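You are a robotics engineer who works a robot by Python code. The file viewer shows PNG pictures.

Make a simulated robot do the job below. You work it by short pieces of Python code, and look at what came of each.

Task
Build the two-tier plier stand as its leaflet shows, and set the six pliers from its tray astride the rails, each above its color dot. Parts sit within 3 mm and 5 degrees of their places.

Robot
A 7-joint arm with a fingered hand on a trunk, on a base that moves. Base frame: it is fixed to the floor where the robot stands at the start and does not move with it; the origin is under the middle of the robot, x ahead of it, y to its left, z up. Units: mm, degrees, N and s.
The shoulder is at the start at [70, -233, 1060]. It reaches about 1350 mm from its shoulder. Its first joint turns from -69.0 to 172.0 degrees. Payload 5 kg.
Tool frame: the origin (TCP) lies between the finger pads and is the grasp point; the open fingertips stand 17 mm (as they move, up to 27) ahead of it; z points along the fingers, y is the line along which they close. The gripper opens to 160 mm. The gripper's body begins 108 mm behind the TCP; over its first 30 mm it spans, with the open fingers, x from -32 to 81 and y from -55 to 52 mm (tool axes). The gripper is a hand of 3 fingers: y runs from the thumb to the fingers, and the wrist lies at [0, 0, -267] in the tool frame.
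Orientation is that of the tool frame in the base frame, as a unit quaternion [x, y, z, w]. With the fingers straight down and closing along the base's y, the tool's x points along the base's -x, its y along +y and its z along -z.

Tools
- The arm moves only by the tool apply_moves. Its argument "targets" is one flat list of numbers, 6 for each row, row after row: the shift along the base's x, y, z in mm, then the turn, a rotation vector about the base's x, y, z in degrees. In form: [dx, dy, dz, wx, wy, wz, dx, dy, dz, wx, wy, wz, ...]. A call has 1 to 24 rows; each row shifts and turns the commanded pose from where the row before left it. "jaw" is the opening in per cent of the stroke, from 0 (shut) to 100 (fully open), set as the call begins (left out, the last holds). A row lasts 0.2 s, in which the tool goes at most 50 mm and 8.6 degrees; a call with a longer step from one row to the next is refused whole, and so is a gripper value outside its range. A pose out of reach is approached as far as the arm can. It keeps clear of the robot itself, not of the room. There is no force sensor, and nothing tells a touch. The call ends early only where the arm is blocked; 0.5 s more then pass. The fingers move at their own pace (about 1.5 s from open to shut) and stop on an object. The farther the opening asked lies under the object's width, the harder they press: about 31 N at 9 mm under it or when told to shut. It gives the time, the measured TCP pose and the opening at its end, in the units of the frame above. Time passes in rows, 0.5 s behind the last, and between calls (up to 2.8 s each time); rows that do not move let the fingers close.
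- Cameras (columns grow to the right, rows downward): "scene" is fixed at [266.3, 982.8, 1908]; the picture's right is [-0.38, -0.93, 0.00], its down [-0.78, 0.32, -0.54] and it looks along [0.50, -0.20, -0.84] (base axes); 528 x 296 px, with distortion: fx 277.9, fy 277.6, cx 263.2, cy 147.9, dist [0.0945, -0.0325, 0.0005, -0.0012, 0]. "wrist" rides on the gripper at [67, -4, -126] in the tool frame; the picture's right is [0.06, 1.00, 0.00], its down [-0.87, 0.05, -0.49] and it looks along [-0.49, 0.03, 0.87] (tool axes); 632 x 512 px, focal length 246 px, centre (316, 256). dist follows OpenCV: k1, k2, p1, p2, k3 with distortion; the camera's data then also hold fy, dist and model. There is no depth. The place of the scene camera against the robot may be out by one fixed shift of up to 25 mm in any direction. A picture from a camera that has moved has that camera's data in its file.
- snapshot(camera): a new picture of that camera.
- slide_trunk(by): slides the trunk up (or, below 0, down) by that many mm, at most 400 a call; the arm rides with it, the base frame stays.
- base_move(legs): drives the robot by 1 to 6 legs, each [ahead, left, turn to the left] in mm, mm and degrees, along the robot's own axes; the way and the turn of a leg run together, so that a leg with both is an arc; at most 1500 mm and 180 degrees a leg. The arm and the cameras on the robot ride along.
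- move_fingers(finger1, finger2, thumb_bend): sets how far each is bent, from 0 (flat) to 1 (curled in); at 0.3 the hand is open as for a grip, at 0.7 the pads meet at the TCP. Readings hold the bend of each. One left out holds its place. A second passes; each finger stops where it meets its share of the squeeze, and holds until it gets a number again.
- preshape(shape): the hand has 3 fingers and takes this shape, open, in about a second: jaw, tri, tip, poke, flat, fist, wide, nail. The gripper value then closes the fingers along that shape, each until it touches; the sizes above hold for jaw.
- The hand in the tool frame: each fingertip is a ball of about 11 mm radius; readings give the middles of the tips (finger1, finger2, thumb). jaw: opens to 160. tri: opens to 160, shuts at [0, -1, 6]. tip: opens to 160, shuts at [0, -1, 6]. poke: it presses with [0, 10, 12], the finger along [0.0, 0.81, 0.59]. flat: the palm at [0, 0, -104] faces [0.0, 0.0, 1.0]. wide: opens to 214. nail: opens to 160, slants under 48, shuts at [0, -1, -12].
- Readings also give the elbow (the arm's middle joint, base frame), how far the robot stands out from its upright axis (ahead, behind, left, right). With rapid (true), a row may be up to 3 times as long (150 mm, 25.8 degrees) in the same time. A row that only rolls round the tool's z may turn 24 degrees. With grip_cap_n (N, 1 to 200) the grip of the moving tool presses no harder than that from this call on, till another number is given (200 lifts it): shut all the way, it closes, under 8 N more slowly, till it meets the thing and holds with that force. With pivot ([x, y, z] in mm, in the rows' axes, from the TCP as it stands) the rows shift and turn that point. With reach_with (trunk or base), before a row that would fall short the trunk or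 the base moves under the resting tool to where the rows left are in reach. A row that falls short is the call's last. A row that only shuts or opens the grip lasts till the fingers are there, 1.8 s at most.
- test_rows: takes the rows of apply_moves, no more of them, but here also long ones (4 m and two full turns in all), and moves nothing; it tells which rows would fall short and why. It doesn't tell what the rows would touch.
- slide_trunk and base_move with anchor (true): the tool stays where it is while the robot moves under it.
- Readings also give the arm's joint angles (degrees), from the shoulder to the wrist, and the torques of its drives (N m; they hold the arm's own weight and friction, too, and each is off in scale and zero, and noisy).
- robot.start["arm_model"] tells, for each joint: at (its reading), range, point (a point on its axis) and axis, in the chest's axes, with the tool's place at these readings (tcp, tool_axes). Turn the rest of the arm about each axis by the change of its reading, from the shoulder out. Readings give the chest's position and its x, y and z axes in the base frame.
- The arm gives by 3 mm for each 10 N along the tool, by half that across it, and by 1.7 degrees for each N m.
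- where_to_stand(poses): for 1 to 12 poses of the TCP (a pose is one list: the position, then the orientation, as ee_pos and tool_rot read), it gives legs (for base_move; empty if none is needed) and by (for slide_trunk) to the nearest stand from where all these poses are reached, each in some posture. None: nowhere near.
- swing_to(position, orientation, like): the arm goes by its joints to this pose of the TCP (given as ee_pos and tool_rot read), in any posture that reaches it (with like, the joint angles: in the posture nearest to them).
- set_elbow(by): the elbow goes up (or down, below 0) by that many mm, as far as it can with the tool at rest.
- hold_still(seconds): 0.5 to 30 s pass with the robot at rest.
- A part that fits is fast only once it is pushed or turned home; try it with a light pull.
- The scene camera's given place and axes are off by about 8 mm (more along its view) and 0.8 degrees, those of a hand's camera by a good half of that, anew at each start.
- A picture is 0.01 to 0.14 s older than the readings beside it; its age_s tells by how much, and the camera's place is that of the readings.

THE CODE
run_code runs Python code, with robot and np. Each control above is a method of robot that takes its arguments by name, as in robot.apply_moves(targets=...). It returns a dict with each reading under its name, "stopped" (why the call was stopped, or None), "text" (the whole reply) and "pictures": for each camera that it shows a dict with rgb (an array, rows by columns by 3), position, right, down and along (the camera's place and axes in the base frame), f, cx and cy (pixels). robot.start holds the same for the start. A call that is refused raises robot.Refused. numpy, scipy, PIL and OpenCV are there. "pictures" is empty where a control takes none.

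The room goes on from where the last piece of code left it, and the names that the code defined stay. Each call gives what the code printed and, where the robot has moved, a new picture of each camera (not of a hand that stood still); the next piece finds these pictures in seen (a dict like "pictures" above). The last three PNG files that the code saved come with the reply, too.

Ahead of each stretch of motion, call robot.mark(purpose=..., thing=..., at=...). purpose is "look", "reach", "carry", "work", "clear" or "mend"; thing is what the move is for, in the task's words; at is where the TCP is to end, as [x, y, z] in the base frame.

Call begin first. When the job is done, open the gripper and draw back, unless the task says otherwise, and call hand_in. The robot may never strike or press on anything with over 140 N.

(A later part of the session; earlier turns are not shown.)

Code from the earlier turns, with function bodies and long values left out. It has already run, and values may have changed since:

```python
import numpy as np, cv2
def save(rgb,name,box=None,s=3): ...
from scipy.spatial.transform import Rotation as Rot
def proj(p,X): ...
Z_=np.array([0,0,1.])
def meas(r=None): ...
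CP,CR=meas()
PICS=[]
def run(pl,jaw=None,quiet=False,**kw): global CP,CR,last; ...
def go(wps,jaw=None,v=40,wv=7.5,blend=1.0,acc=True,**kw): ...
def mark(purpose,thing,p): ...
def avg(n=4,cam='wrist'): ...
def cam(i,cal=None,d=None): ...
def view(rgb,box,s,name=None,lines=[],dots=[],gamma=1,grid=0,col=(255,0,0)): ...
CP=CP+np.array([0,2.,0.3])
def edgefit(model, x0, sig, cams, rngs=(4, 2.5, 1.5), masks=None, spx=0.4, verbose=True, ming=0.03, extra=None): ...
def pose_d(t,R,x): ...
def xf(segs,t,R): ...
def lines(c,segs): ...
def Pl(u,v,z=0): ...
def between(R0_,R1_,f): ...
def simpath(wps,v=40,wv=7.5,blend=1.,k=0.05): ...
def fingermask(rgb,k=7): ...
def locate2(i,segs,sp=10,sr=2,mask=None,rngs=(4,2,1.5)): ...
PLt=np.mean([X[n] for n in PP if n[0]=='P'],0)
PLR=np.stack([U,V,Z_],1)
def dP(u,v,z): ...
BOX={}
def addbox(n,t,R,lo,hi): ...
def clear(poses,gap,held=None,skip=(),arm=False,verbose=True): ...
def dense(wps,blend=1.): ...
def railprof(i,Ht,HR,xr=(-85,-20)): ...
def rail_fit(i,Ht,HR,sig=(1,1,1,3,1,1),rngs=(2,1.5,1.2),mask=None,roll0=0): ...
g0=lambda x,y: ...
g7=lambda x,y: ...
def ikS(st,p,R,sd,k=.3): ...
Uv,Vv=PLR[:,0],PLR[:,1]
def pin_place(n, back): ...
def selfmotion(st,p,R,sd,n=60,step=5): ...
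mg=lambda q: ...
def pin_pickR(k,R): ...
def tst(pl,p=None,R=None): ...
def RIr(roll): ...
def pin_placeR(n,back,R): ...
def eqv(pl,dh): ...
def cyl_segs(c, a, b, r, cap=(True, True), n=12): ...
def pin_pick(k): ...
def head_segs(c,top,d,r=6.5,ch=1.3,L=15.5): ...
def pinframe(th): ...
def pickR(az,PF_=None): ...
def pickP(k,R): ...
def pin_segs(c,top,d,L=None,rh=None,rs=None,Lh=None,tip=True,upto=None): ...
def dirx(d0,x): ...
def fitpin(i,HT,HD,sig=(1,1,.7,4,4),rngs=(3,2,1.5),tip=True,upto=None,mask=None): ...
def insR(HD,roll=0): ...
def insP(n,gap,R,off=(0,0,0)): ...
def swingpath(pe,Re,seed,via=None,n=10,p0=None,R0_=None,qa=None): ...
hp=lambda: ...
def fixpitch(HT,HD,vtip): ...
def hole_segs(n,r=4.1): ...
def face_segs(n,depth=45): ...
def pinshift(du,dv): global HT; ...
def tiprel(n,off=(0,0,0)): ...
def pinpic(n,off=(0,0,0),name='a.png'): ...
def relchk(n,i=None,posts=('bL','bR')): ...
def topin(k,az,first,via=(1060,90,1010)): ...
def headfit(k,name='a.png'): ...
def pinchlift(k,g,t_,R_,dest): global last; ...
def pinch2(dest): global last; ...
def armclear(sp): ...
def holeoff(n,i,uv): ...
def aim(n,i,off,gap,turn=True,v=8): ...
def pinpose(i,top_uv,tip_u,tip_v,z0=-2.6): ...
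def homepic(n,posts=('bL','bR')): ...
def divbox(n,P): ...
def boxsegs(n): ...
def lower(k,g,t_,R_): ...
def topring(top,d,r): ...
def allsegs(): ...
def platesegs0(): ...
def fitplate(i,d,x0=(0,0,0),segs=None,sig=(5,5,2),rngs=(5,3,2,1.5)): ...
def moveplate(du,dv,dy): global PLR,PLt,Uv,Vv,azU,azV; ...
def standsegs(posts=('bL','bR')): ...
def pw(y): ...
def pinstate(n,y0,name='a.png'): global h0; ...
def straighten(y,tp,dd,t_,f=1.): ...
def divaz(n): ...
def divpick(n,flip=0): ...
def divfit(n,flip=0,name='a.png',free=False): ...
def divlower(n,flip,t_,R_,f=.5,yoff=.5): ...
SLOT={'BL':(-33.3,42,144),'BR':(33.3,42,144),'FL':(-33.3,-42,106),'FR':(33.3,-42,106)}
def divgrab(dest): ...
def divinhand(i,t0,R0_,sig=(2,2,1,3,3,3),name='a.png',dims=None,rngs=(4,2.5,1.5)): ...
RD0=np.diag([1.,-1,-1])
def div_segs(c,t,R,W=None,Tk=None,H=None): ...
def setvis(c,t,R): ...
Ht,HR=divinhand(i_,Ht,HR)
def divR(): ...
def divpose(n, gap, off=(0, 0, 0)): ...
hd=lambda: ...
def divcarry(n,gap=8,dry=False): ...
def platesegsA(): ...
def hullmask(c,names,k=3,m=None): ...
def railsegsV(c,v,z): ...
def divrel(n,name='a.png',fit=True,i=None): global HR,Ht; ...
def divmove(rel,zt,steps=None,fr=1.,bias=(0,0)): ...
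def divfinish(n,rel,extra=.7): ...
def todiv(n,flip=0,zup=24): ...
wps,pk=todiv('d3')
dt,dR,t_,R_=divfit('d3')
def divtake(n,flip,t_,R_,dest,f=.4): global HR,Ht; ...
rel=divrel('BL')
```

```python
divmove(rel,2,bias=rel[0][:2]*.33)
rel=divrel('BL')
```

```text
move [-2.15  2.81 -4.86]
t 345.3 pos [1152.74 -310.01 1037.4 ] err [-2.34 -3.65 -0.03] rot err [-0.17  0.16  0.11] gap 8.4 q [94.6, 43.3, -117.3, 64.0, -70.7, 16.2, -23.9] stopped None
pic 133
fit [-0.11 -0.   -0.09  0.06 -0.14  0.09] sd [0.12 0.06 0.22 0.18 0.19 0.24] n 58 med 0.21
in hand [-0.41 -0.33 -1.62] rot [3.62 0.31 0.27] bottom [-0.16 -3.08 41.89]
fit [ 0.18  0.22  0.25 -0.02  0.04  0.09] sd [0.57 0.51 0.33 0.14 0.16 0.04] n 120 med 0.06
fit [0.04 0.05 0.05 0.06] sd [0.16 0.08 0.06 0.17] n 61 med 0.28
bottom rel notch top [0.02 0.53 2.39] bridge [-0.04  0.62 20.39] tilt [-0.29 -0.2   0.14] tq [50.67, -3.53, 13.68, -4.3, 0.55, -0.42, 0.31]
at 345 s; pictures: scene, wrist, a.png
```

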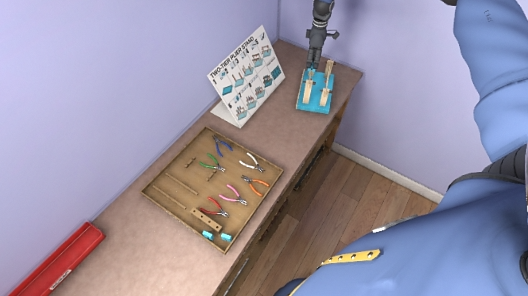

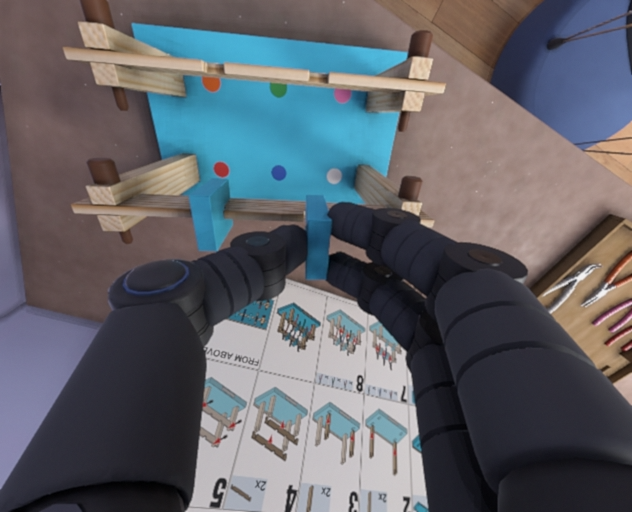

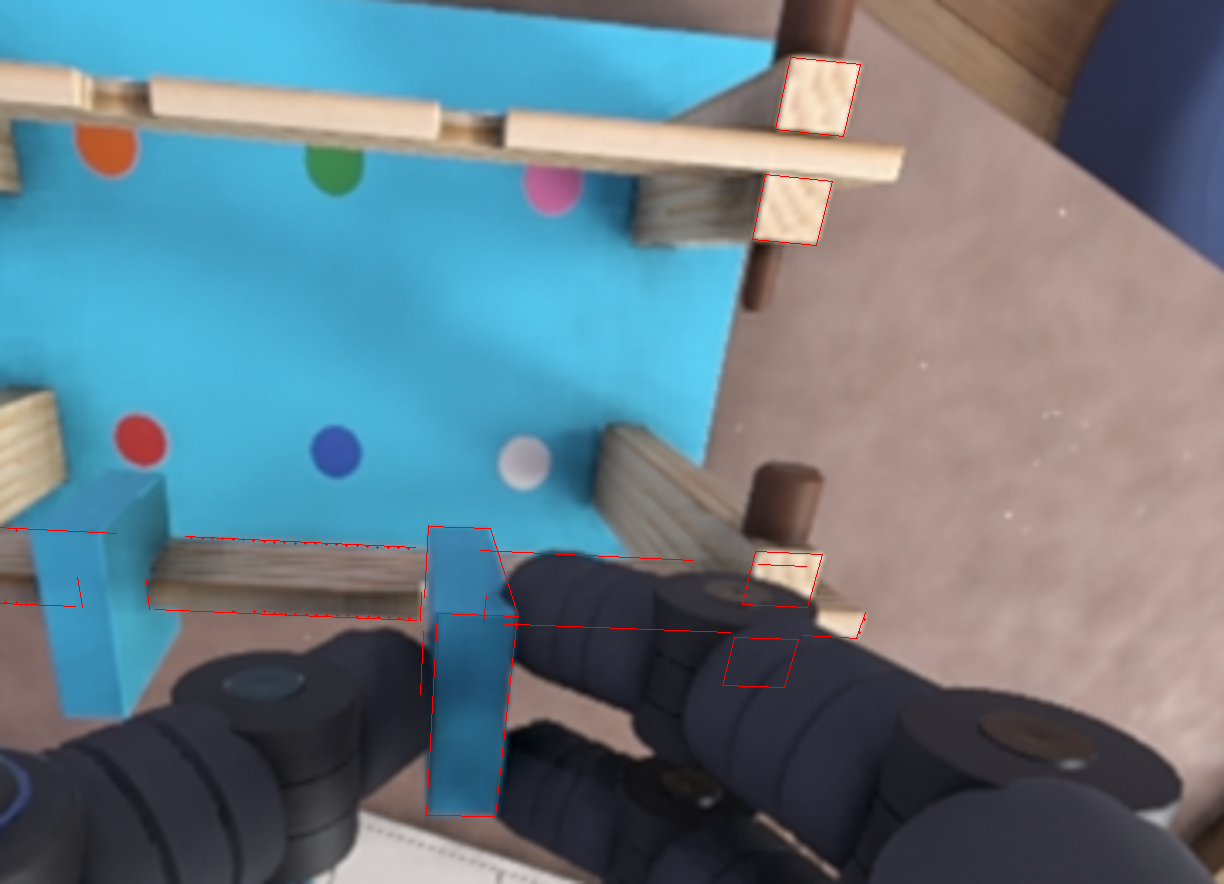

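```python
mark('work','a divider',CP-Z_*26)
divmove(rel,-4,[.35,.7,1],bias=(0,.4))
rel=divrel('BL',None)
if abs(rel[0][1]-.3)<1.5 and rel[0][2]<-2:
    divmove(rel,-12.5,[.15,.4,.7,1],bias=(rel[0][0]*.3,.3+(rel[0][1]-.3)*.3));rel=divrel('BL')
```

```text
move [ 0.12 -0.34 -6.39]
t 346.3 pos [1153.88 -308.   1032.2 ] err [-0.92 -1.4   1.16] rot err [-0.02  0.2   0.25] gap 8.4 q [94.2, 43.5, -117.1, 64.0, -70.1, 16.3, -24.0] stopped None
pic 134
fit [-0.04 -0.01 -0.07 -0.12 -0.08  0.11] sd [0.12 0.06 0.22 0.16 0.19 0.24] n 58 med 0.22
in hand [-0.45 -0.33 -1.55] rot [3.5  0.4  0.17] bottom [-0.15 -2.99 41.97]
fit [-0.29  0.25  0.56 -0.02  0.08  0.11] sd [0.55 0.49 0.32 0.14 0.16 0.03] n 128 med 0.06
fit [0.01 0.63 0.   0.19] sd [0.14 0.08 0.06 0.15] n 60 med 0.13
bottom rel notch top [-0.69  0.74 -2.6 ] bridge [-0.63  0.75 15.4 ] tilt [-0.03  0.17  0.29] tq [49.01, -3.12, 14.27, -4.32, 0.54, -0.4, 0.1]
move [ 0.35 -0.33 -9.9 ]
t 347.6 pos [1153.36 -307.52 1022.3 ] err [-1.25 -0.47  1.16] rot err [0.12 0.19 0.02] gap 8.4 q [93.3, 43.3, -116.9, 63.5, -69.6, 16.1, -23.6] stopped None
pic 135
fit [ 0.02  0.01 -0.14 -0.01  0.18 -0.17] sd [0.13 0.06 0.22 0.16 0.19 0.24] n 59 med 0.18
in hand [-0.43 -0.35 -1.41] rot [3.49 0.21 0.33] bottom [-0.27 -3.   42.11]
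fit [-0.25  0.25  0.13 -0.03  0.08  0.13] sd [0.52 0.45 0.3  0.14 0.16 0.03] n 133 med 0.07
fit [ 0.06  0.79 -0.17  0.13] sd [0.19 0.09 0.06 0.18] n 53 med 0.14
bottom rel notch top [ -1.42   0.23 -13.37] bridge [-1.37  0.17  4.63] tilt [ 0.2   0.18 -0.17] tq [50.49, -2.87, 14.41, -4.24, 0.75, -0.21, 0.13]
at 348 s; pictures: scene, wrist, a.png
```

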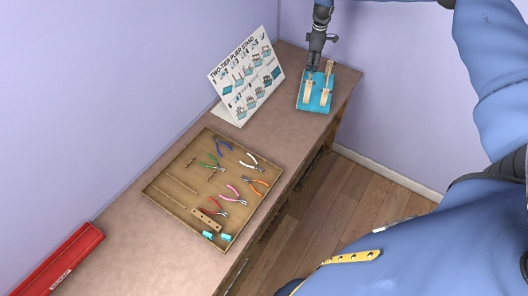

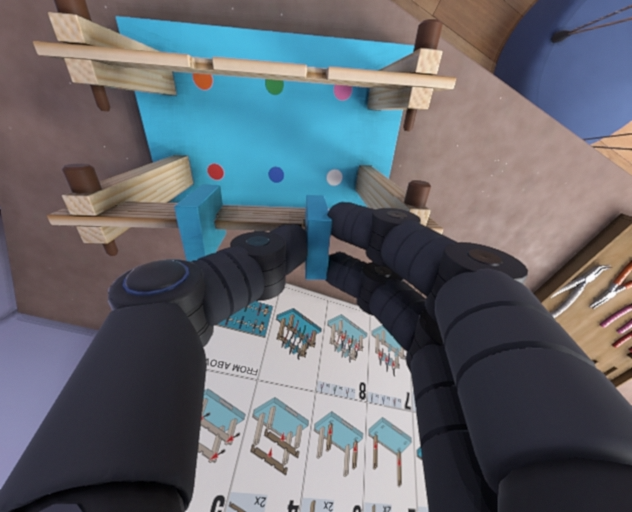

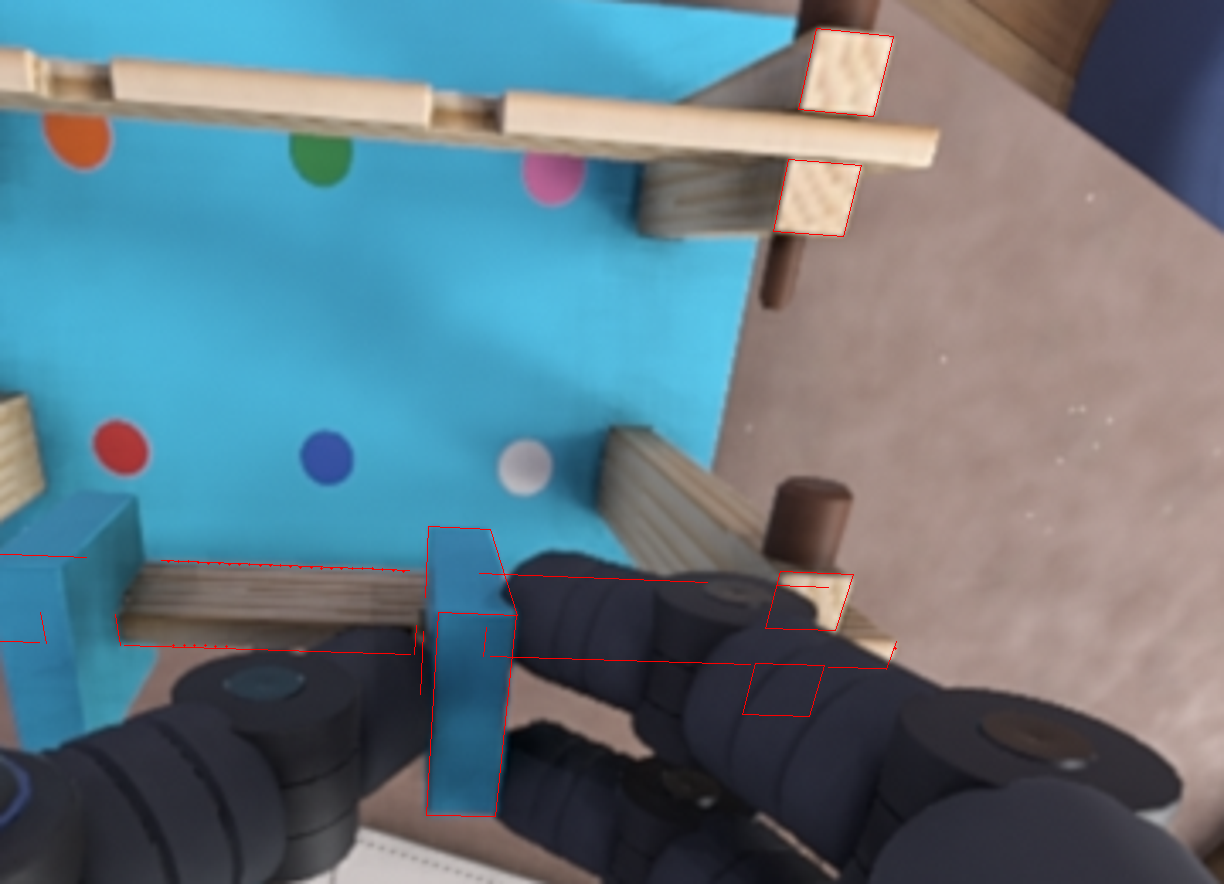

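```python
divmove(rel,-21.5,[.08,.22,.42,.65,.85,1],bias=(-.15,.2))
rel=divrel('BL')
```

```text
move [ 1.14  0.12 -8.13]
t 349.2 pos [1154.2  -310.89 1013.3 ] err [-0.93 -2.81  0.29] rot err [ 0.36  0.06 -0.15] gap 8.4 q [92.7, 43.0, -116.9, 62.7, -69.1, 16.2, -24.0] stopped None
pic 136
fit [-0.03  0.02 -0.08 -0.06 -0.06  0.1 ] sd [0.13 0.06 0.22 0.17 0.19 0.23] n 59 med 0.25
in hand [-0.47 -0.37 -1.33] rot [3.43 0.27 0.23] bottom [-0.26 -2.98 42.19]
fit [-0.32  0.99  0.81  0.04  0.1   0.14] sd [0.49 0.43 0.28 0.13 0.16 0.03] n 145 med 0.06
fit [ 1.13  0.91 -0.12 -0.28] sd [0.23 0.11 0.06 0.2 ] n 52 med 0.2
bottom rel notch top [ -0.05   0.44 -20.77] bridge [ 0.05  0.39 -2.77] tilt [ 0.14  0.31 -0.12] tq [51.8, -2.35, 14.05, -4.23, 0.64, -0.38, 0.19]
at 349 s; pictures: scene, wrist, a.png
```

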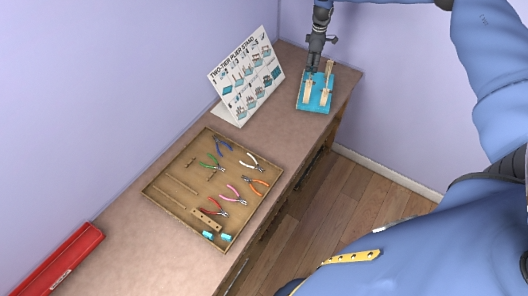

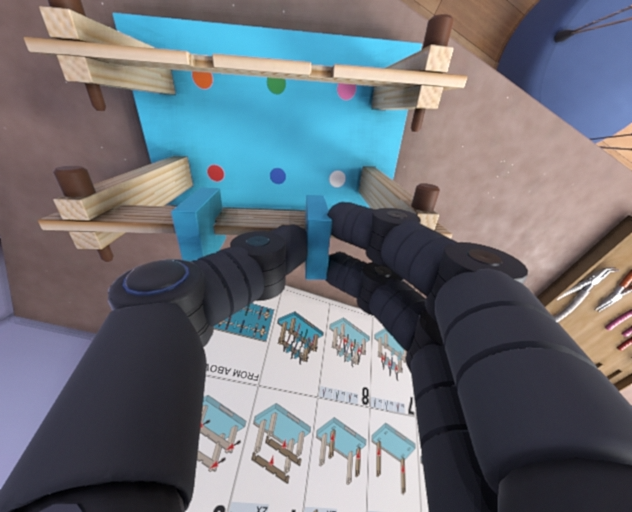

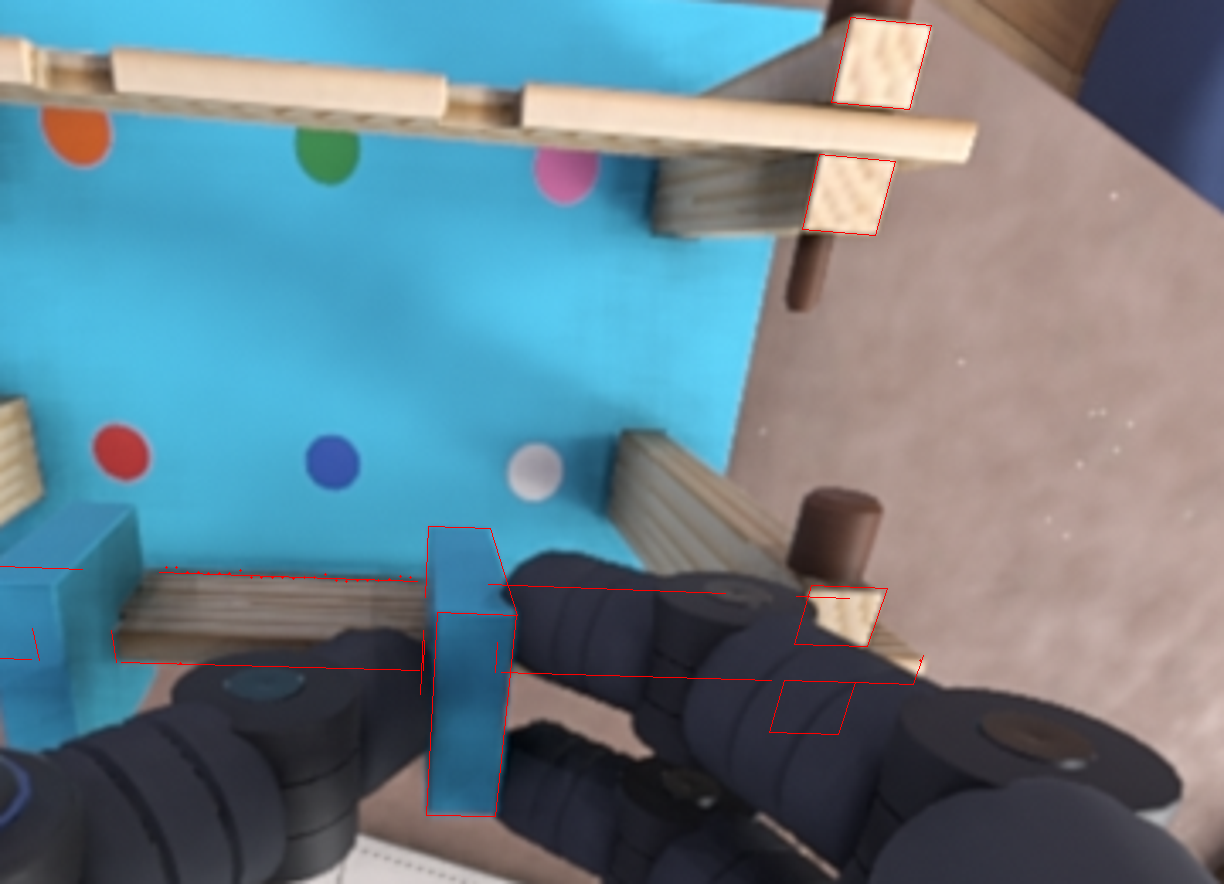

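```python
def divfinish(n,rel):
    b=rel[0];rs=(rel[5]-Pl(*SLOT[n]))@PLR;zt=-23.7-(Ht[2]+.6)+.3;d=dP(-rs[0]*.6,-rs[1]*.6,min(0,zt-b[2]));print('move',d@PLR)
    run([(CP+d,CR)])
    mark('clear','the divider',CP+Z_*30);run([(CP+Z_*.7,CR)],jaw=17)
    go([(CP+Z_*28,CR)],v=20)
    p_=avg();i=len(PICS)-1;u0,v0,z0=SLOT[n];addbox('D'+n,Pl(u0,v0,z0),PLR,(-6,-18,-26),(6,18,17.6))
    c_=cam(i);m0=fingermask(c_['rgb']);m1=hullmask(c_,['rF','rB','fL','fR','bL','bR','pfL','pfR']+[k for k in BOX if k.startswith('D')],5,m0)
    locate2(i,xf(platesegsA(),PLt,PLR),1.2,.2,m1,(3,2,1.5));c_=cam(i)
    t0=Pl(u0,v0,z0+17.6);R0_=divR();setvis(c_,t0,R0_)
    x=edgefit(lambda x,j:div_segs(c_,*pose_d(t0,R0_,x)),np.zeros(6),[.6,.6,3,2,2,2],[c_],(3,2,1.5),masks=[m0],ming=.015);t,R=pose_d(t0,R0_,x)
    print('divider top vs nominal',(t-t0)@PLR,'tilt',x[3:]);u,v=proj(c_,t)[0].round().astype(int)
    view(c_['rgb'],(u-150,v-80,u+130,v+50),4,'a.png',lines=lines(c_,div_segs(c_,t0,R0_)))
divfinish('BL',rel)
```

```text
move [-0.68 -0.59 -1.9 ]
t 349.8 pos [1153.2  -308.99 1012.7 ] err [-1.14 -1.34  1.59] rot err [ 0.36  0.06 -0.15] gap 8.5 q [92.6, 43.2, -116.8, 63.0, -69.0, 15.9, -23.8] stopped None
t 351.3 pos [1155.17 -309.13 1013.8 ] err [ 0.83 -1.48  1.99] rot err [ 0.36  0.06 -0.15] gap 32.0 q [92.6, 43.1, -116.8, 62.9, -69.0, 15.9, -23.8] stopped None
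t 352.5 pos [1153.96 -308.78 1042.7 ] err [-0.39 -1.13  2.89] rot err [ 0.59  0.03 -0.15] gap 26.7 q [93.7, 43.7, -116.2, 63.8, -70.5, 15.8, -23.9] stopped None
pic 137
fit [-0.58  0.35  0.31 -0.01  0.1   0.1 ] sd [0.58 0.53 0.34 0.15 0.16 0.04] n 118 med 0.05
fit [-0.97  0.58  0.17  0.42 -0.29  0.18] sd [0.26 0.08 0.55 0.19 0.29 0.29] n 57 med 0.22
divider top vs nominal [0.58 0.97 0.17] tilt [ 0.42 -0.29  0.18]
at 353 s; pictures: scene, wrist, a.png
```

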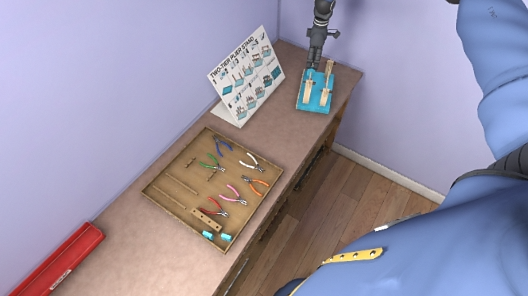

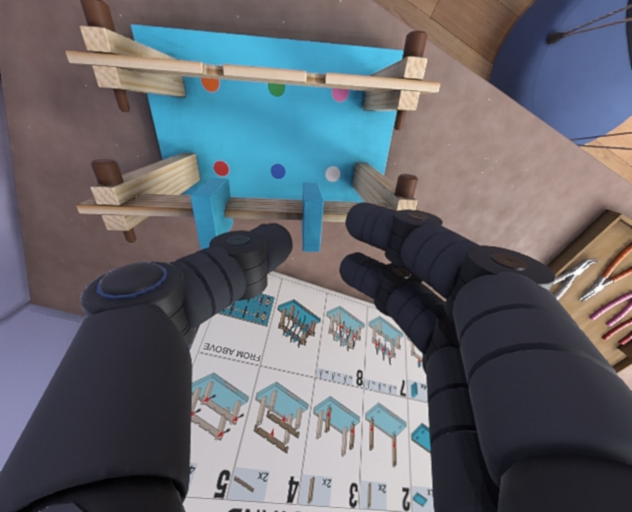

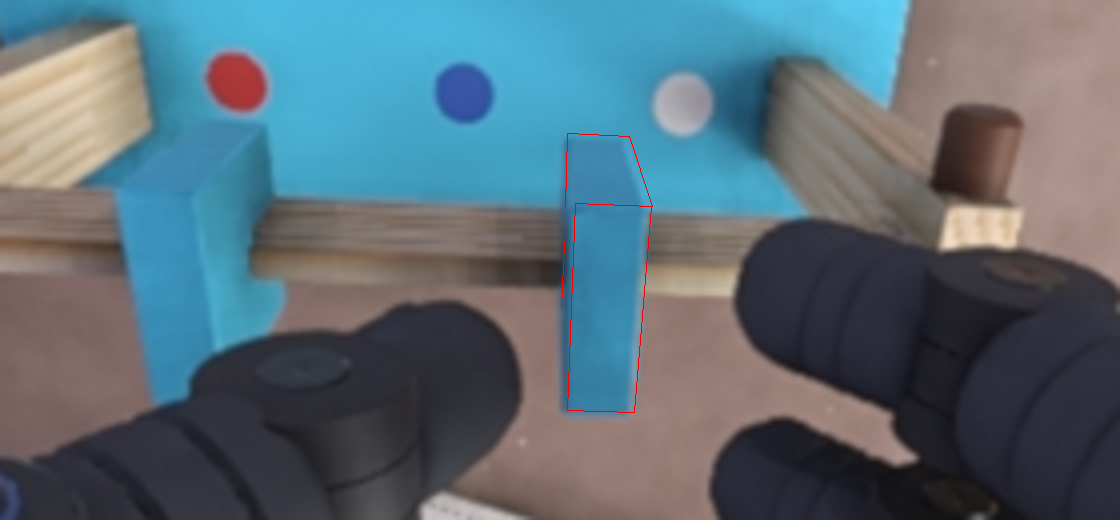

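```python
wps,pk=todiv('d2');mark('reach','a divider',pk)
go(wps,v=48,wv=8.3,blend=1.2,jaw=17)
dt,dR,t_,R_=divfit('d2')
```

```text
clear 86 {'tray': (35.0, 85, [15.0, 25.0, 6.0]), 'bL': (36.2, 9, [0.0, -26.0, 4.0]), 'rB': (33.2, 0, [0.0, -26.0, 4.0]), 'holder': (32.4, 85, [0.0, -26.0, 4.0]), 'pbL': (39.2, 9, [0.0, -26.0, 4.0]), 'd2': (16.2, 85, [-15.0, 25.0, 6.0]), 'd1': (30.9, 85, [-15.0, 25.0, 6.0]), 'DBL': (17.0, 1, [0.0, -26.0, 4.0])}
arm min l [-231. -287. -305. -302.] min z [1410. 1249. 1160. 1105.] margin 14.0 end [  79.   -2. -116.  106.  -68.  -17.   67.    0.]
t 357.6 pos [1059.48  506.82  896.2 ] err [ 1.7  -2.29  3.2 ] rot err [0.47 0.04 0.28] gap 26.8 q [81.5, -1.2, -116.4, 108.5, -67.3, -16.3, 67.8] stopped None
pic 138
fit [ 1.03  1.02 -0.21  0.98  0.   -0.    0.  ] sd [0.13 0.07 0.27 0.27 0.01 0.01 0.01] n 63 med 0.38
div [1058.94  509.65  868.79] 16.411460084470356 in tool [-0.7   3.12 27.55]
at 358 s; pictures: scene, wrist, a.png
```

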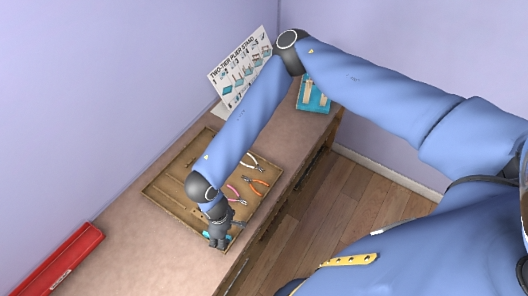

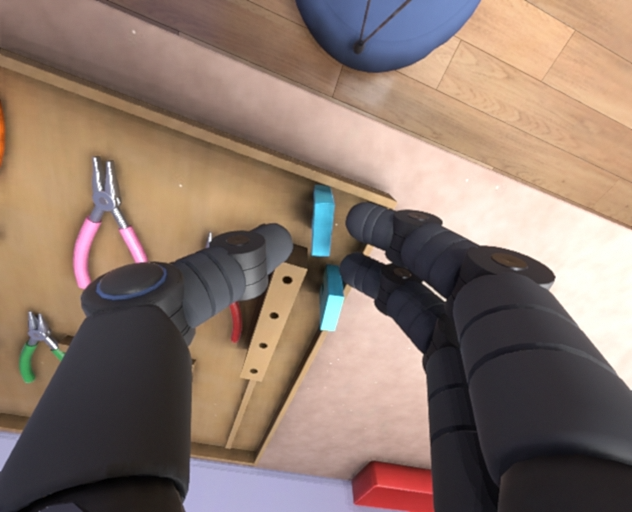

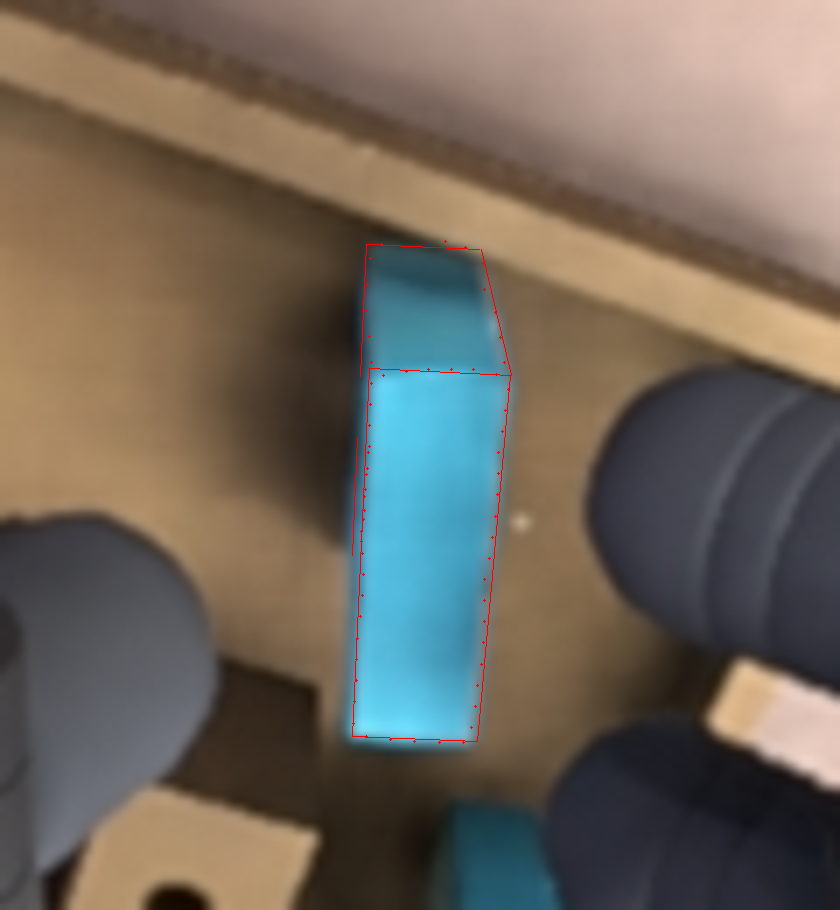

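```python
divtake('d2',0,t_,R_,Pl(*SLOT['FR'])+Z_*17,f=.5)
```

```text
t 359.2 pos [1058.69  511.13  871.4 ] err [ 0.57 -0.43  4.06] rot err [-0.13  0.16 -0.  ] gap 26.8 q [79.6, -2.5, -117.8, 106.1, -67.0, -17.6, 66.6] stopped None
pic 139
fit [ 0.21  0.33 -0.25 -0.68  0.   -0.01  0.  ] sd [0.13 0.06 0.24 0.19 0.01 0.01 0.01] n 70 med 0.32
div [1059.15  509.98  868.75] 15.727324270416362 in tool [-0.35 -0.81  2.83]
t 359.7 pos [1057.54  509.13  867.5 ] err [-0.91 -2.25  2.42] rot err [-0.13  0.16  0.05] gap 26.8 q [79.4, -2.4, -118.0, 106.0, -66.9, -17.8, 66.4] stopped None
pic 140
fit [-0.47 -0.49 -0.54  0.03  0.   -0.01  0.  ] sd [0.13 0.07 0.24 0.22 0.01 0.01 0.01] n 70 med 0.45
div [1058.68  509.49  868.46] 15.755451683696734 in tool [-1.05 -0.08 -0.89]
t 361.2 pos [1057.52  509.26  867.6 ] err [-0.94 -2.12  2.52] rot err [-0.13  0.16 -0.  ] gap 7.2 q [79.4, -2.4, -117.9, 106.0, -66.8, -17.8, 66.4] stopped None
[[14.8, 13.6, 5.4], [-15.1, 11.6, 5.3], [0.3, -14.5, 4.9]]
pic 141
t 362.4 pos [1056.6   509.17  906.8 ] err [-1.85 -2.21  1.72] rot err [ 0.17 -0.12  0.05] gap 7.4 q [81.5, -1.9, -116.1, 108.7, -68.5, -16.5, 68.4] stopped None
[[14.8, 13.6, 5.4], [-15.1, 11.6, 5.3], [0.2, -15.1, 3.9]]
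pic 142
fit [ 0.29  0.05  1.29  0.22  0.44 -1.04] sd [0.17 0.05 0.33 0.15 0.2  0.21] n 56 med 0.12
in hand [-0.77 -0.3  -2.18] rot [ 2.23 -0.46  2.03] bottom [-1.09 -2.   41.39]
fit [ 0.06  0.02  0.15 -0.    0.   -0.01] sd [0.18 0.06 0.33 0.15 0.21 0.21] n 55 med 0.11
in hand [-0.7  -0.31 -2.32] rot [ 2.22 -0.47  2.04] bottom [-1.03 -2.   41.24]
at 362 s; pictures: scene, wrist, b.png, a.png
```

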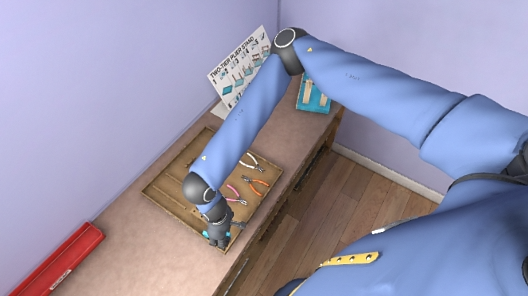

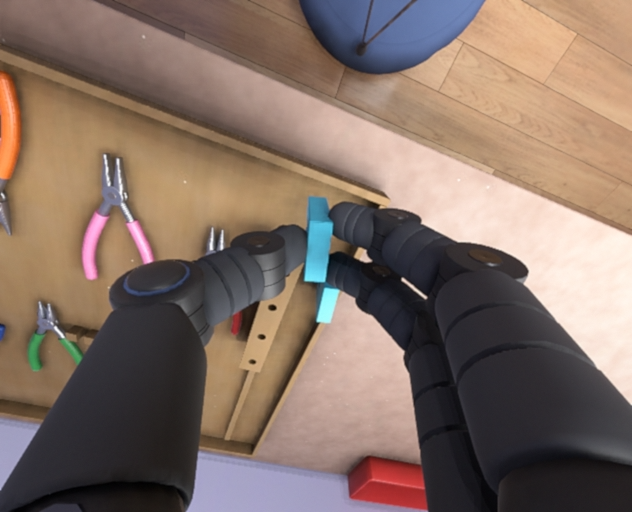

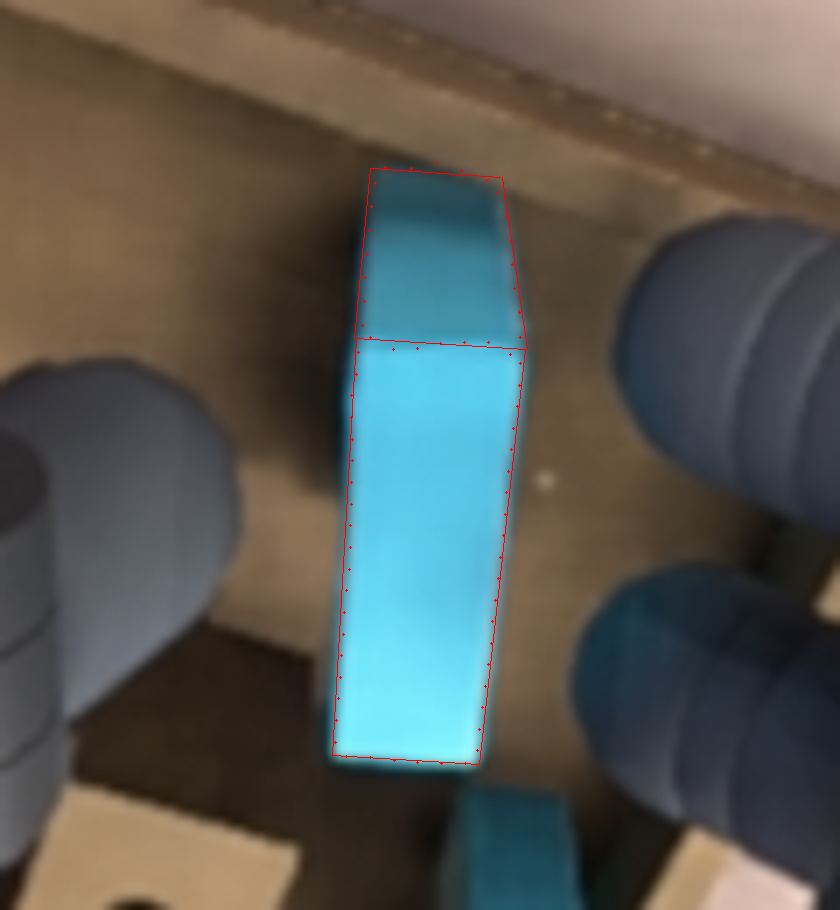

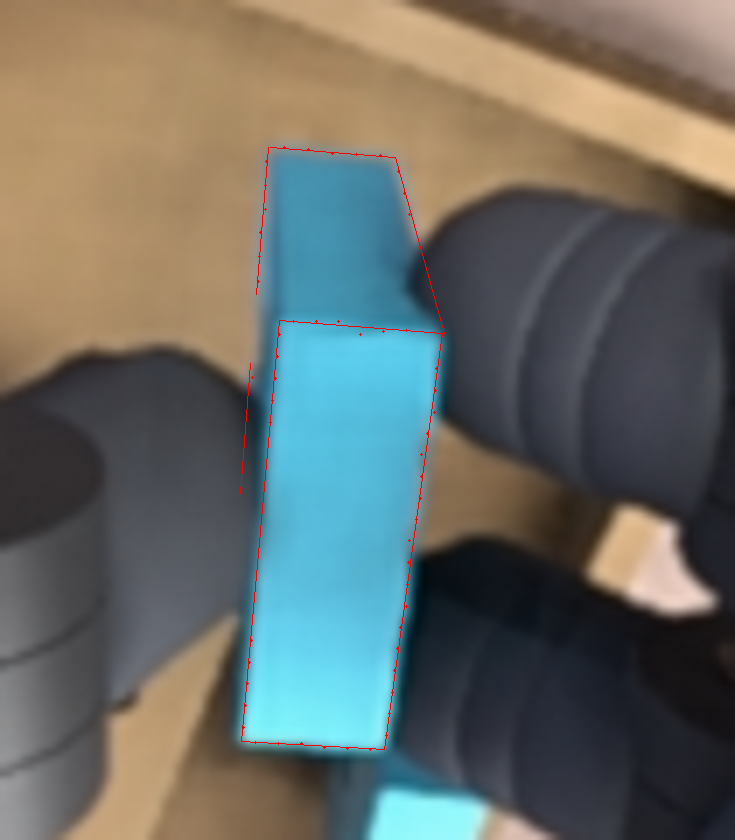

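```python
def divcarryF(n,gap=7):
    pe,Re=divpose(n,gap);top=pe[2]+32
    p1=CP+Z_*35+np.array([-5,-10,0]);p2=np.array([1010,-140,top+5]);p3=pe+Z_*28-Vv*6-Uv*8
    wps=[(p1,CR),(p1*.6+p2*.4+Z_*15,between(CR,Re,.4)),(p2,between(CR,Re,.9)),(p3,Re),(pe,Re)]
    clear(dense(wps,1.2),10,hd());armclear(simpath(wps,48,8.3,1.2));return wps
wps=divcarryF('FR');go(wps,v=48,wv=8.3,blend=1.2)
rel=divrel('FR');print(meas()[0]-CP);save(PICS[-1]['rgb'],'b.png',s=2)
```

```text
clear 98 {'tray': (32.1, 0, 'held'), 'fL': (38.9, 83, 'held'), 'rF': (7.0, 97, 'held'), 'holder': (26.2, 0, 'held'), 'pbL': (34.5, 81, 'held'), 'd1': (34.7, 0, 'held')}
arm min l [-246. -379. -410. -408.] min z [1443. 1281. 1190. 1135.] margin 15.0 end [  93.   44. -125.   54.  -65.   22.  -34.    0.]
t 367.9 pos [1098.62 -400.96 1005.2 ] err [1.55 0.57 1.42] rot err [0.2  0.02 0.26] gap 7.5 q [93.4, 45.0, -124.2, 56.5, -65.3, 20.3, -33.2] stopped None
pic 143
fit [-0.5  -0.02 -0.26  0.89 -0.23  0.15] sd [0.13 0.06 0.23 0.17 0.19 0.27] n 55 med 0.21
in hand [-1.2  -0.31 -2.07] rot [ 3.11 -0.21  1.9 ] bottom [-1.33 -2.68 41.47]
fit [-0.54 -0.31  0.19 -0.04  0.03  0.1 ] sd [0.49 0.49 0.47 0.17 0.18 0.04] n 101 med 0.07
fit [-0.16  0.31  0.02  0.08] sd [0.17 0.09 0.04 0.19] n 60 med 0.23
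bottom rel notch top [1.1  0.56 8.43] bridge [ 0.86  0.62 26.43] tilt [-0.18 -0.77  0.5 ] tq [49.19, -3.16, 12.23, -6.07, 0.53, -0.46, 0.12]
[1.55 0.57 1.42]
at 368 s; pictures: scene, wrist, a.png, b.png
```

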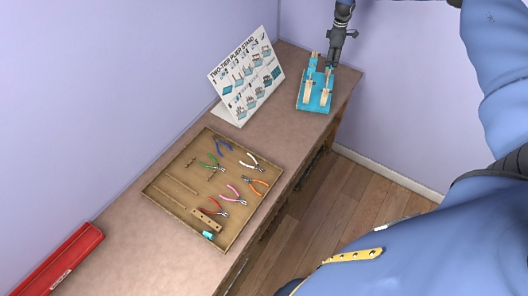

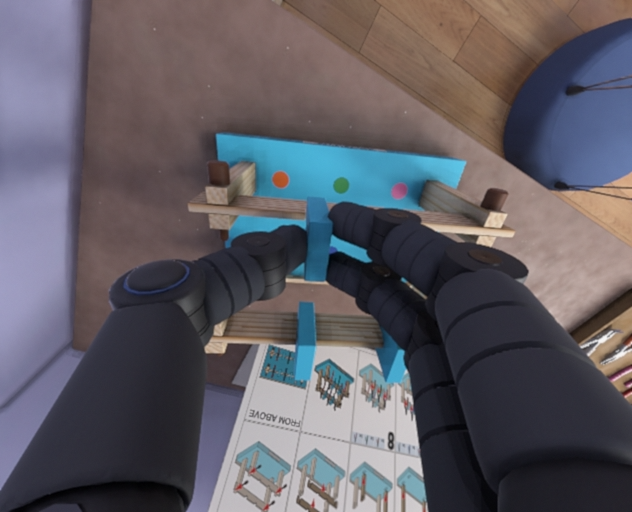

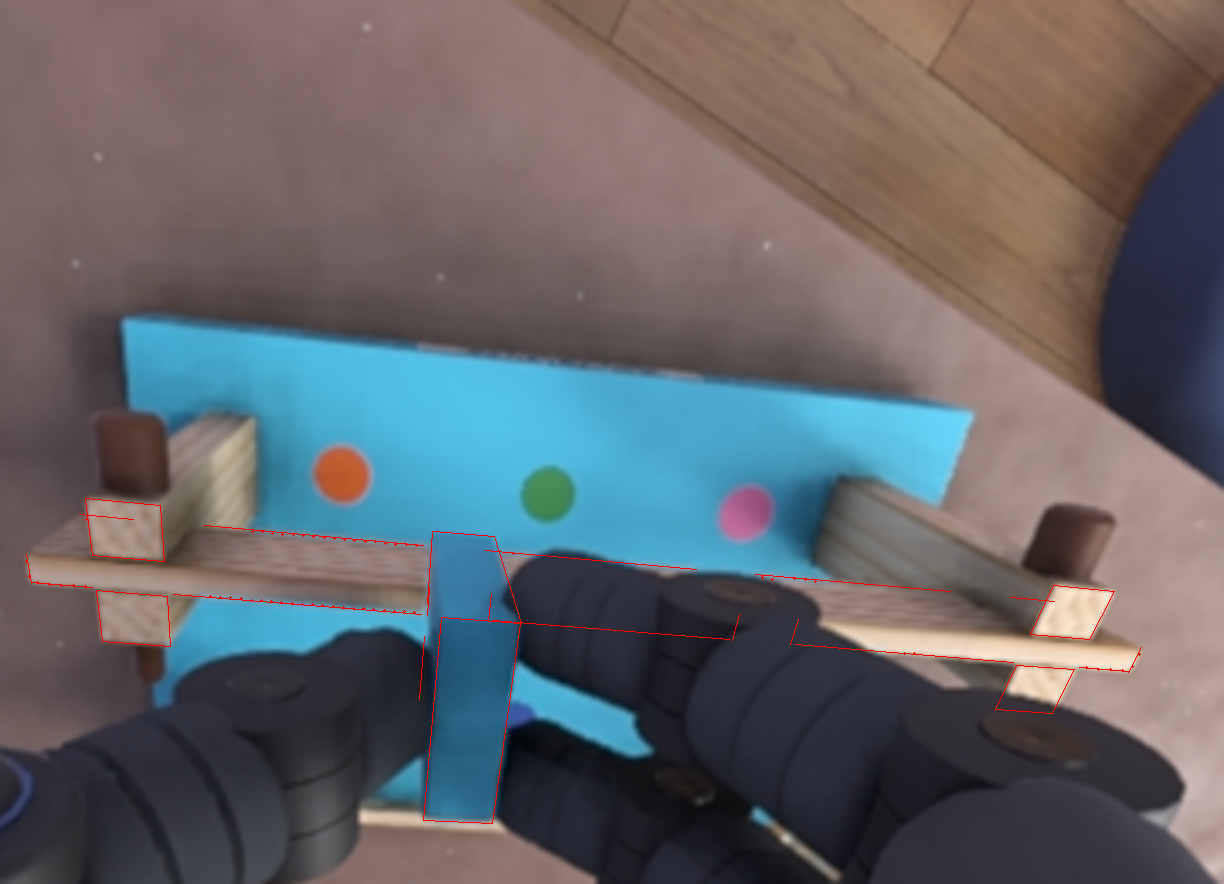

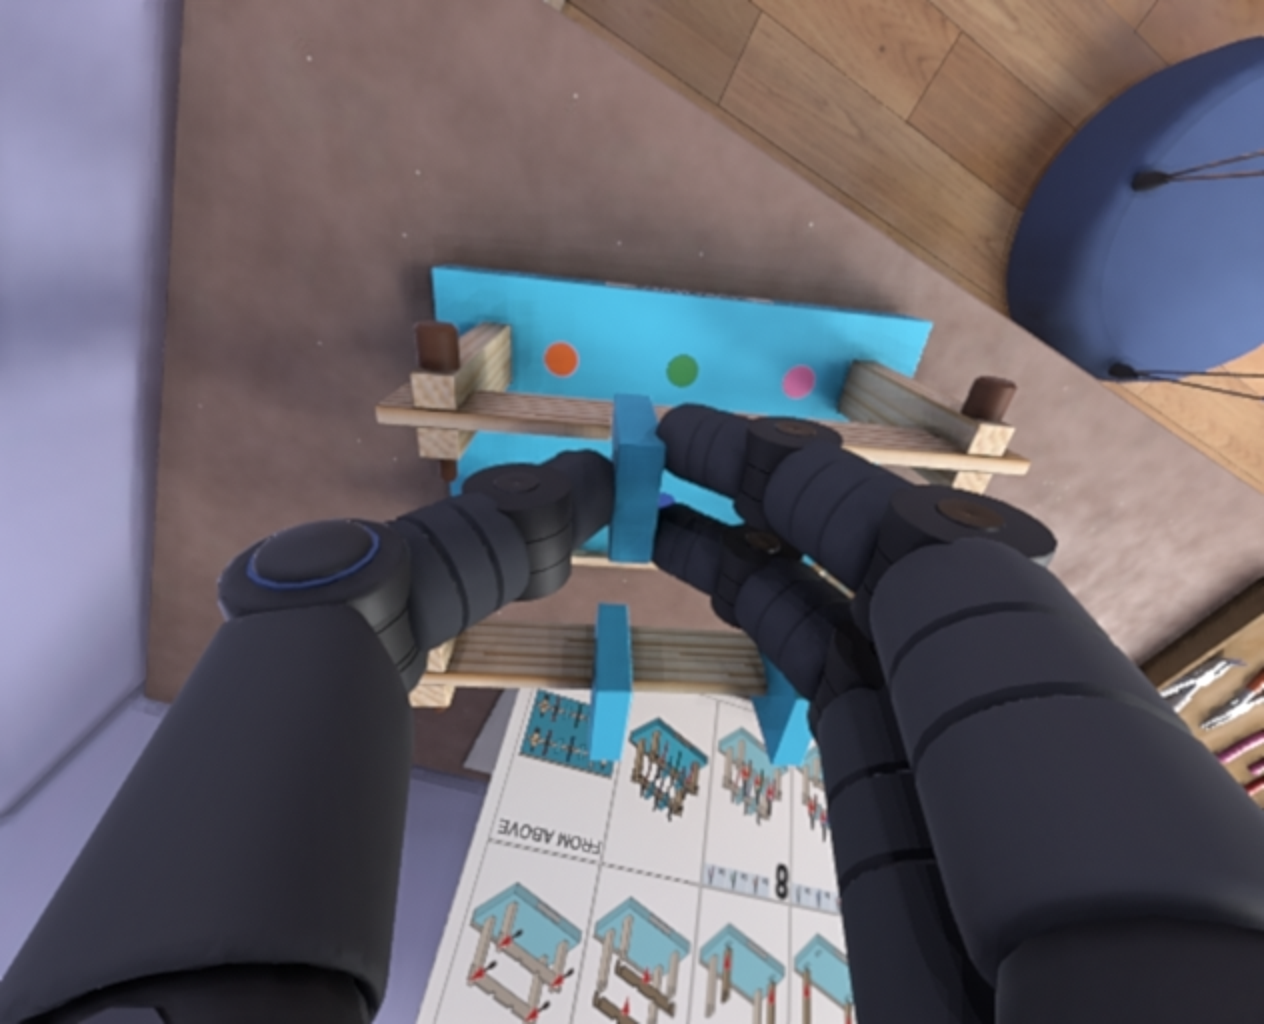

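```python
def divinsert(n,rel):
    mark('work','a divider',CP-Z_*30)
    for k in range(3):
        b=rel[0]
        divmove(rel,max(1,min(b[2],1.2)),bias=(b[0]*.4,.3+(b[1]-.3)*.4),fr=.8);rel=divrel(n,None)
        if abs(rel[0][1]-.3)<1.0 and abs(rel[0][0])<1.6: break
    else: return rel,False
    b=rel[0];divmove(rel,-12,[.12,.3,.5,.7,.87,1],bias=(b[0]*.4,.3+(b[1]-.3)*.4),fr=.6);z0=Ht[2];rel=divrel(n)
    return rel,rel[0][2]<-10.3 and abs(Ht[2]-z0)<.8
rel,ok=divinsert('FR',rel);print(ok)
```

```text
move [-0.22 -0.26 -7.23]
t 369.1 pos [1097.3  -402.36  997.4 ] err [ 0.54 -0.93  0.85] rot err [-0.07  0.14  0.25] gap 7.5 q [92.5, 44.5, -124.1, 55.2, -65.2, 21.1, -33.3] stopped None
pic 144
fit [-0.04  0.03  0.12  0.24  0.03 -0.37] sd [0.13 0.06 0.28 0.17 0.2  0.25] n 50 med 0.22
in hand [-1.24 -0.33 -2.19] rot [ 3.35 -0.24  2.27] bottom [-1.37 -2.88 41.33]
fit [-0.62 -0.21  0.17 -0.02  0.01  0.05] sd [0.47 0.47 0.46 0.17 0.18 0.04] n 102 med 0.07
fit [-0.15  0.27  0.03  0.17] sd [0.17 0.1  0.05 0.19] n 43 med 0.29
bottom rel notch top [ 0.91 -0.95  0.5 ] bridge [ 0.75 -0.88 18.5 ] tilt [-0.21 -0.52 -0.39] tq [48.22, -3.69, 11.81, -6.62, 0.56, -0.2, 0.03]
move [-0.24  0.62  0.5 ]
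t 370.1 pos [1094.9  -401.07  998.7 ] err [-2.35 -0.09  1.65] rot err [ 0.27 -0.05 -0.23] gap 7.5 q [92.5, 44.6, -124.0, 54.8, -65.4, 22.0, -33.7] stopped None
pic 145
fit [ 0.11  0.06  0.46 -0.08  0.12  0.04] sd [0.13 0.07 0.27 0.18 0.2  0.27] n 53 med 0.25
in hand [-1.12 -0.36 -2.66] rot [ 3.27 -0.37  2.23] bottom [-1.35 -2.86 40.87]
fit [ 0.18 -0.27 -0.04 -0.06 -0.03  0.15] sd [0.47 0.47 0.45 0.17 0.18 0.04] n 102 med 0.08
fit [-0.21  0.15  0.06  0.07] sd [0.16 0.1  0.05 0.19] n 46 med 0.28
bottom rel notch top [-0.34 -0.69  1.77] bridge [-0.29 -0.8  19.77] tilt [ 0.34  0.15 -0.39] tq [50.0, -2.4, 11.17, -7.1, 0.63, -0.3, 0.17]
move [  0.15   0.74 -13.76]
t 371.7 pos [1095.96 -402.89  987.9 ] err [-2.04 -2.04  4.61] rot err [0.13 0.16 0.12] gap 7.6 q [91.4, 43.7, -124.3, 53.2, -65.1, 22.4, -34.6] stopped None
pic 146
fit [-0.16 -0.08  0.48  0.41 -0.29  0.12] sd [0.13 0.06 0.23 0.16 0.2  0.25] n 55 med 0.22
in hand [-1.28 -0.26 -3.14] rot [ 3.68 -0.07  2.12] bottom [-1.28 -3.06 40.37]
fit [-0.38  0.45  0.37 -0.    0.    0.12] sd [0.44 0.45 0.45 0.17 0.18 0.04] n 102 med 0.08
fit [0.02 1.13 0.2  0.27] sd [0.16 0.1  0.05 0.17] n 38 med 0.13
bottom rel notch top [ 0.28 -2.15 -7.66] bridge [ 0.19 -2.03 10.34] tilt [-0.4  -0.3   0.12] tq [41.58, -3.28, 9.38, -5.63, 0.98, -0.42, 0.13]
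False
at 372 s; pictures: scene, wrist, a.png
```

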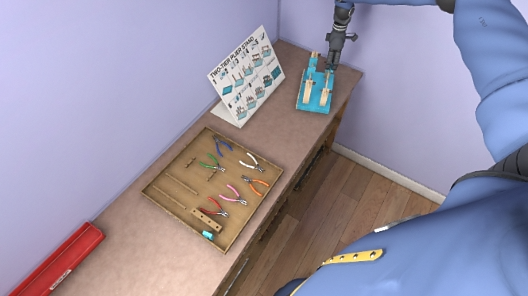

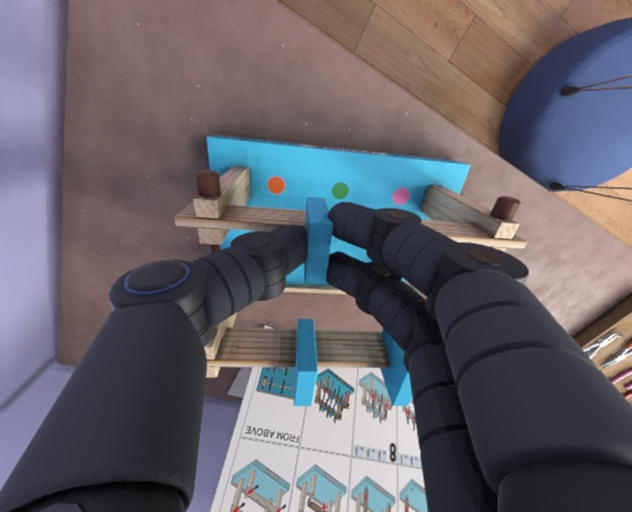

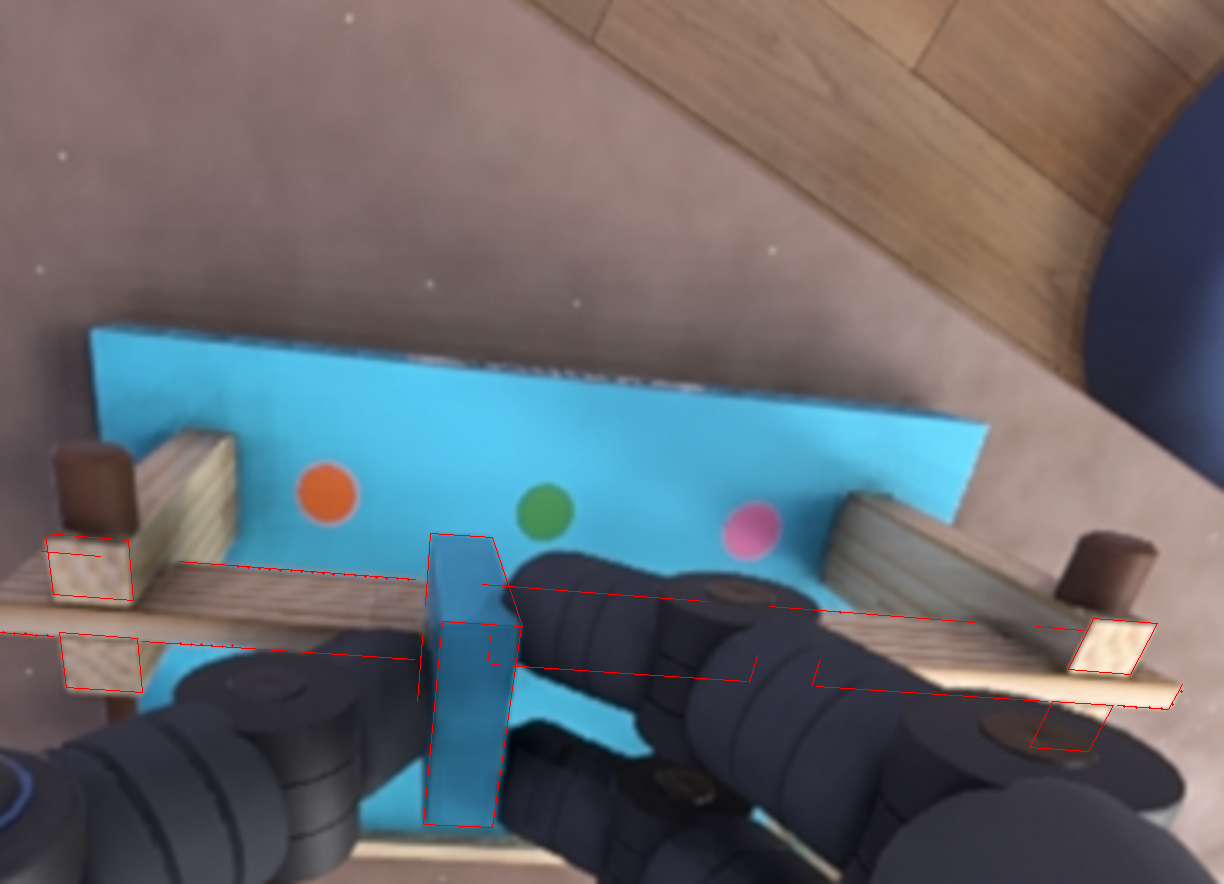

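```python
mark('mend','the divider',CP)
run([(CP+dP(0,.3,3.5),CR),(CP+dP(0,1.6,5.5),CR)])
rel=divrel('FR')
```

```text
t 372.4 pos [1098.86 -401.49  989.6 ] err [-0.63 -1.21  0.81] rot err [0.14 0.27 0.12] gap 7.5 q [91.7, 43.8, -124.2, 53.8, -65.3, 22.0, -34.3] stopped None
pic 147
fit [ 0.22  0.18 -0.17 -0.38 -0.3   0.05] sd [0.13 0.06 0.22 0.18 0.19 0.26] n 53 med 0.17
in hand [-1.05 -0.44 -2.98] rot [3.29 0.23 2.08] bottom [-0.83 -2.94 40.55]
fit [-1.57 -0.37 -0.11 -0.06  0.08  0.1 ] sd [0.45 0.45 0.45 0.17 0.18 0.04] n 102 med 0.08
fit [-0.17  0.58  0.07  0.09] sd [0.15 0.09 0.05 0.17] n 47 med 0.24
bottom rel notch top [-0.12 -0.47 -6.84] bridge [-0.09 -0.19 11.16] tilt [-0.9   0.08  0.3 ] tq [50.66, -1.93, 12.1, -6.09, 0.55, -0.31, 0.22]
at 373 s; pictures: scene, wrist, a.png
```

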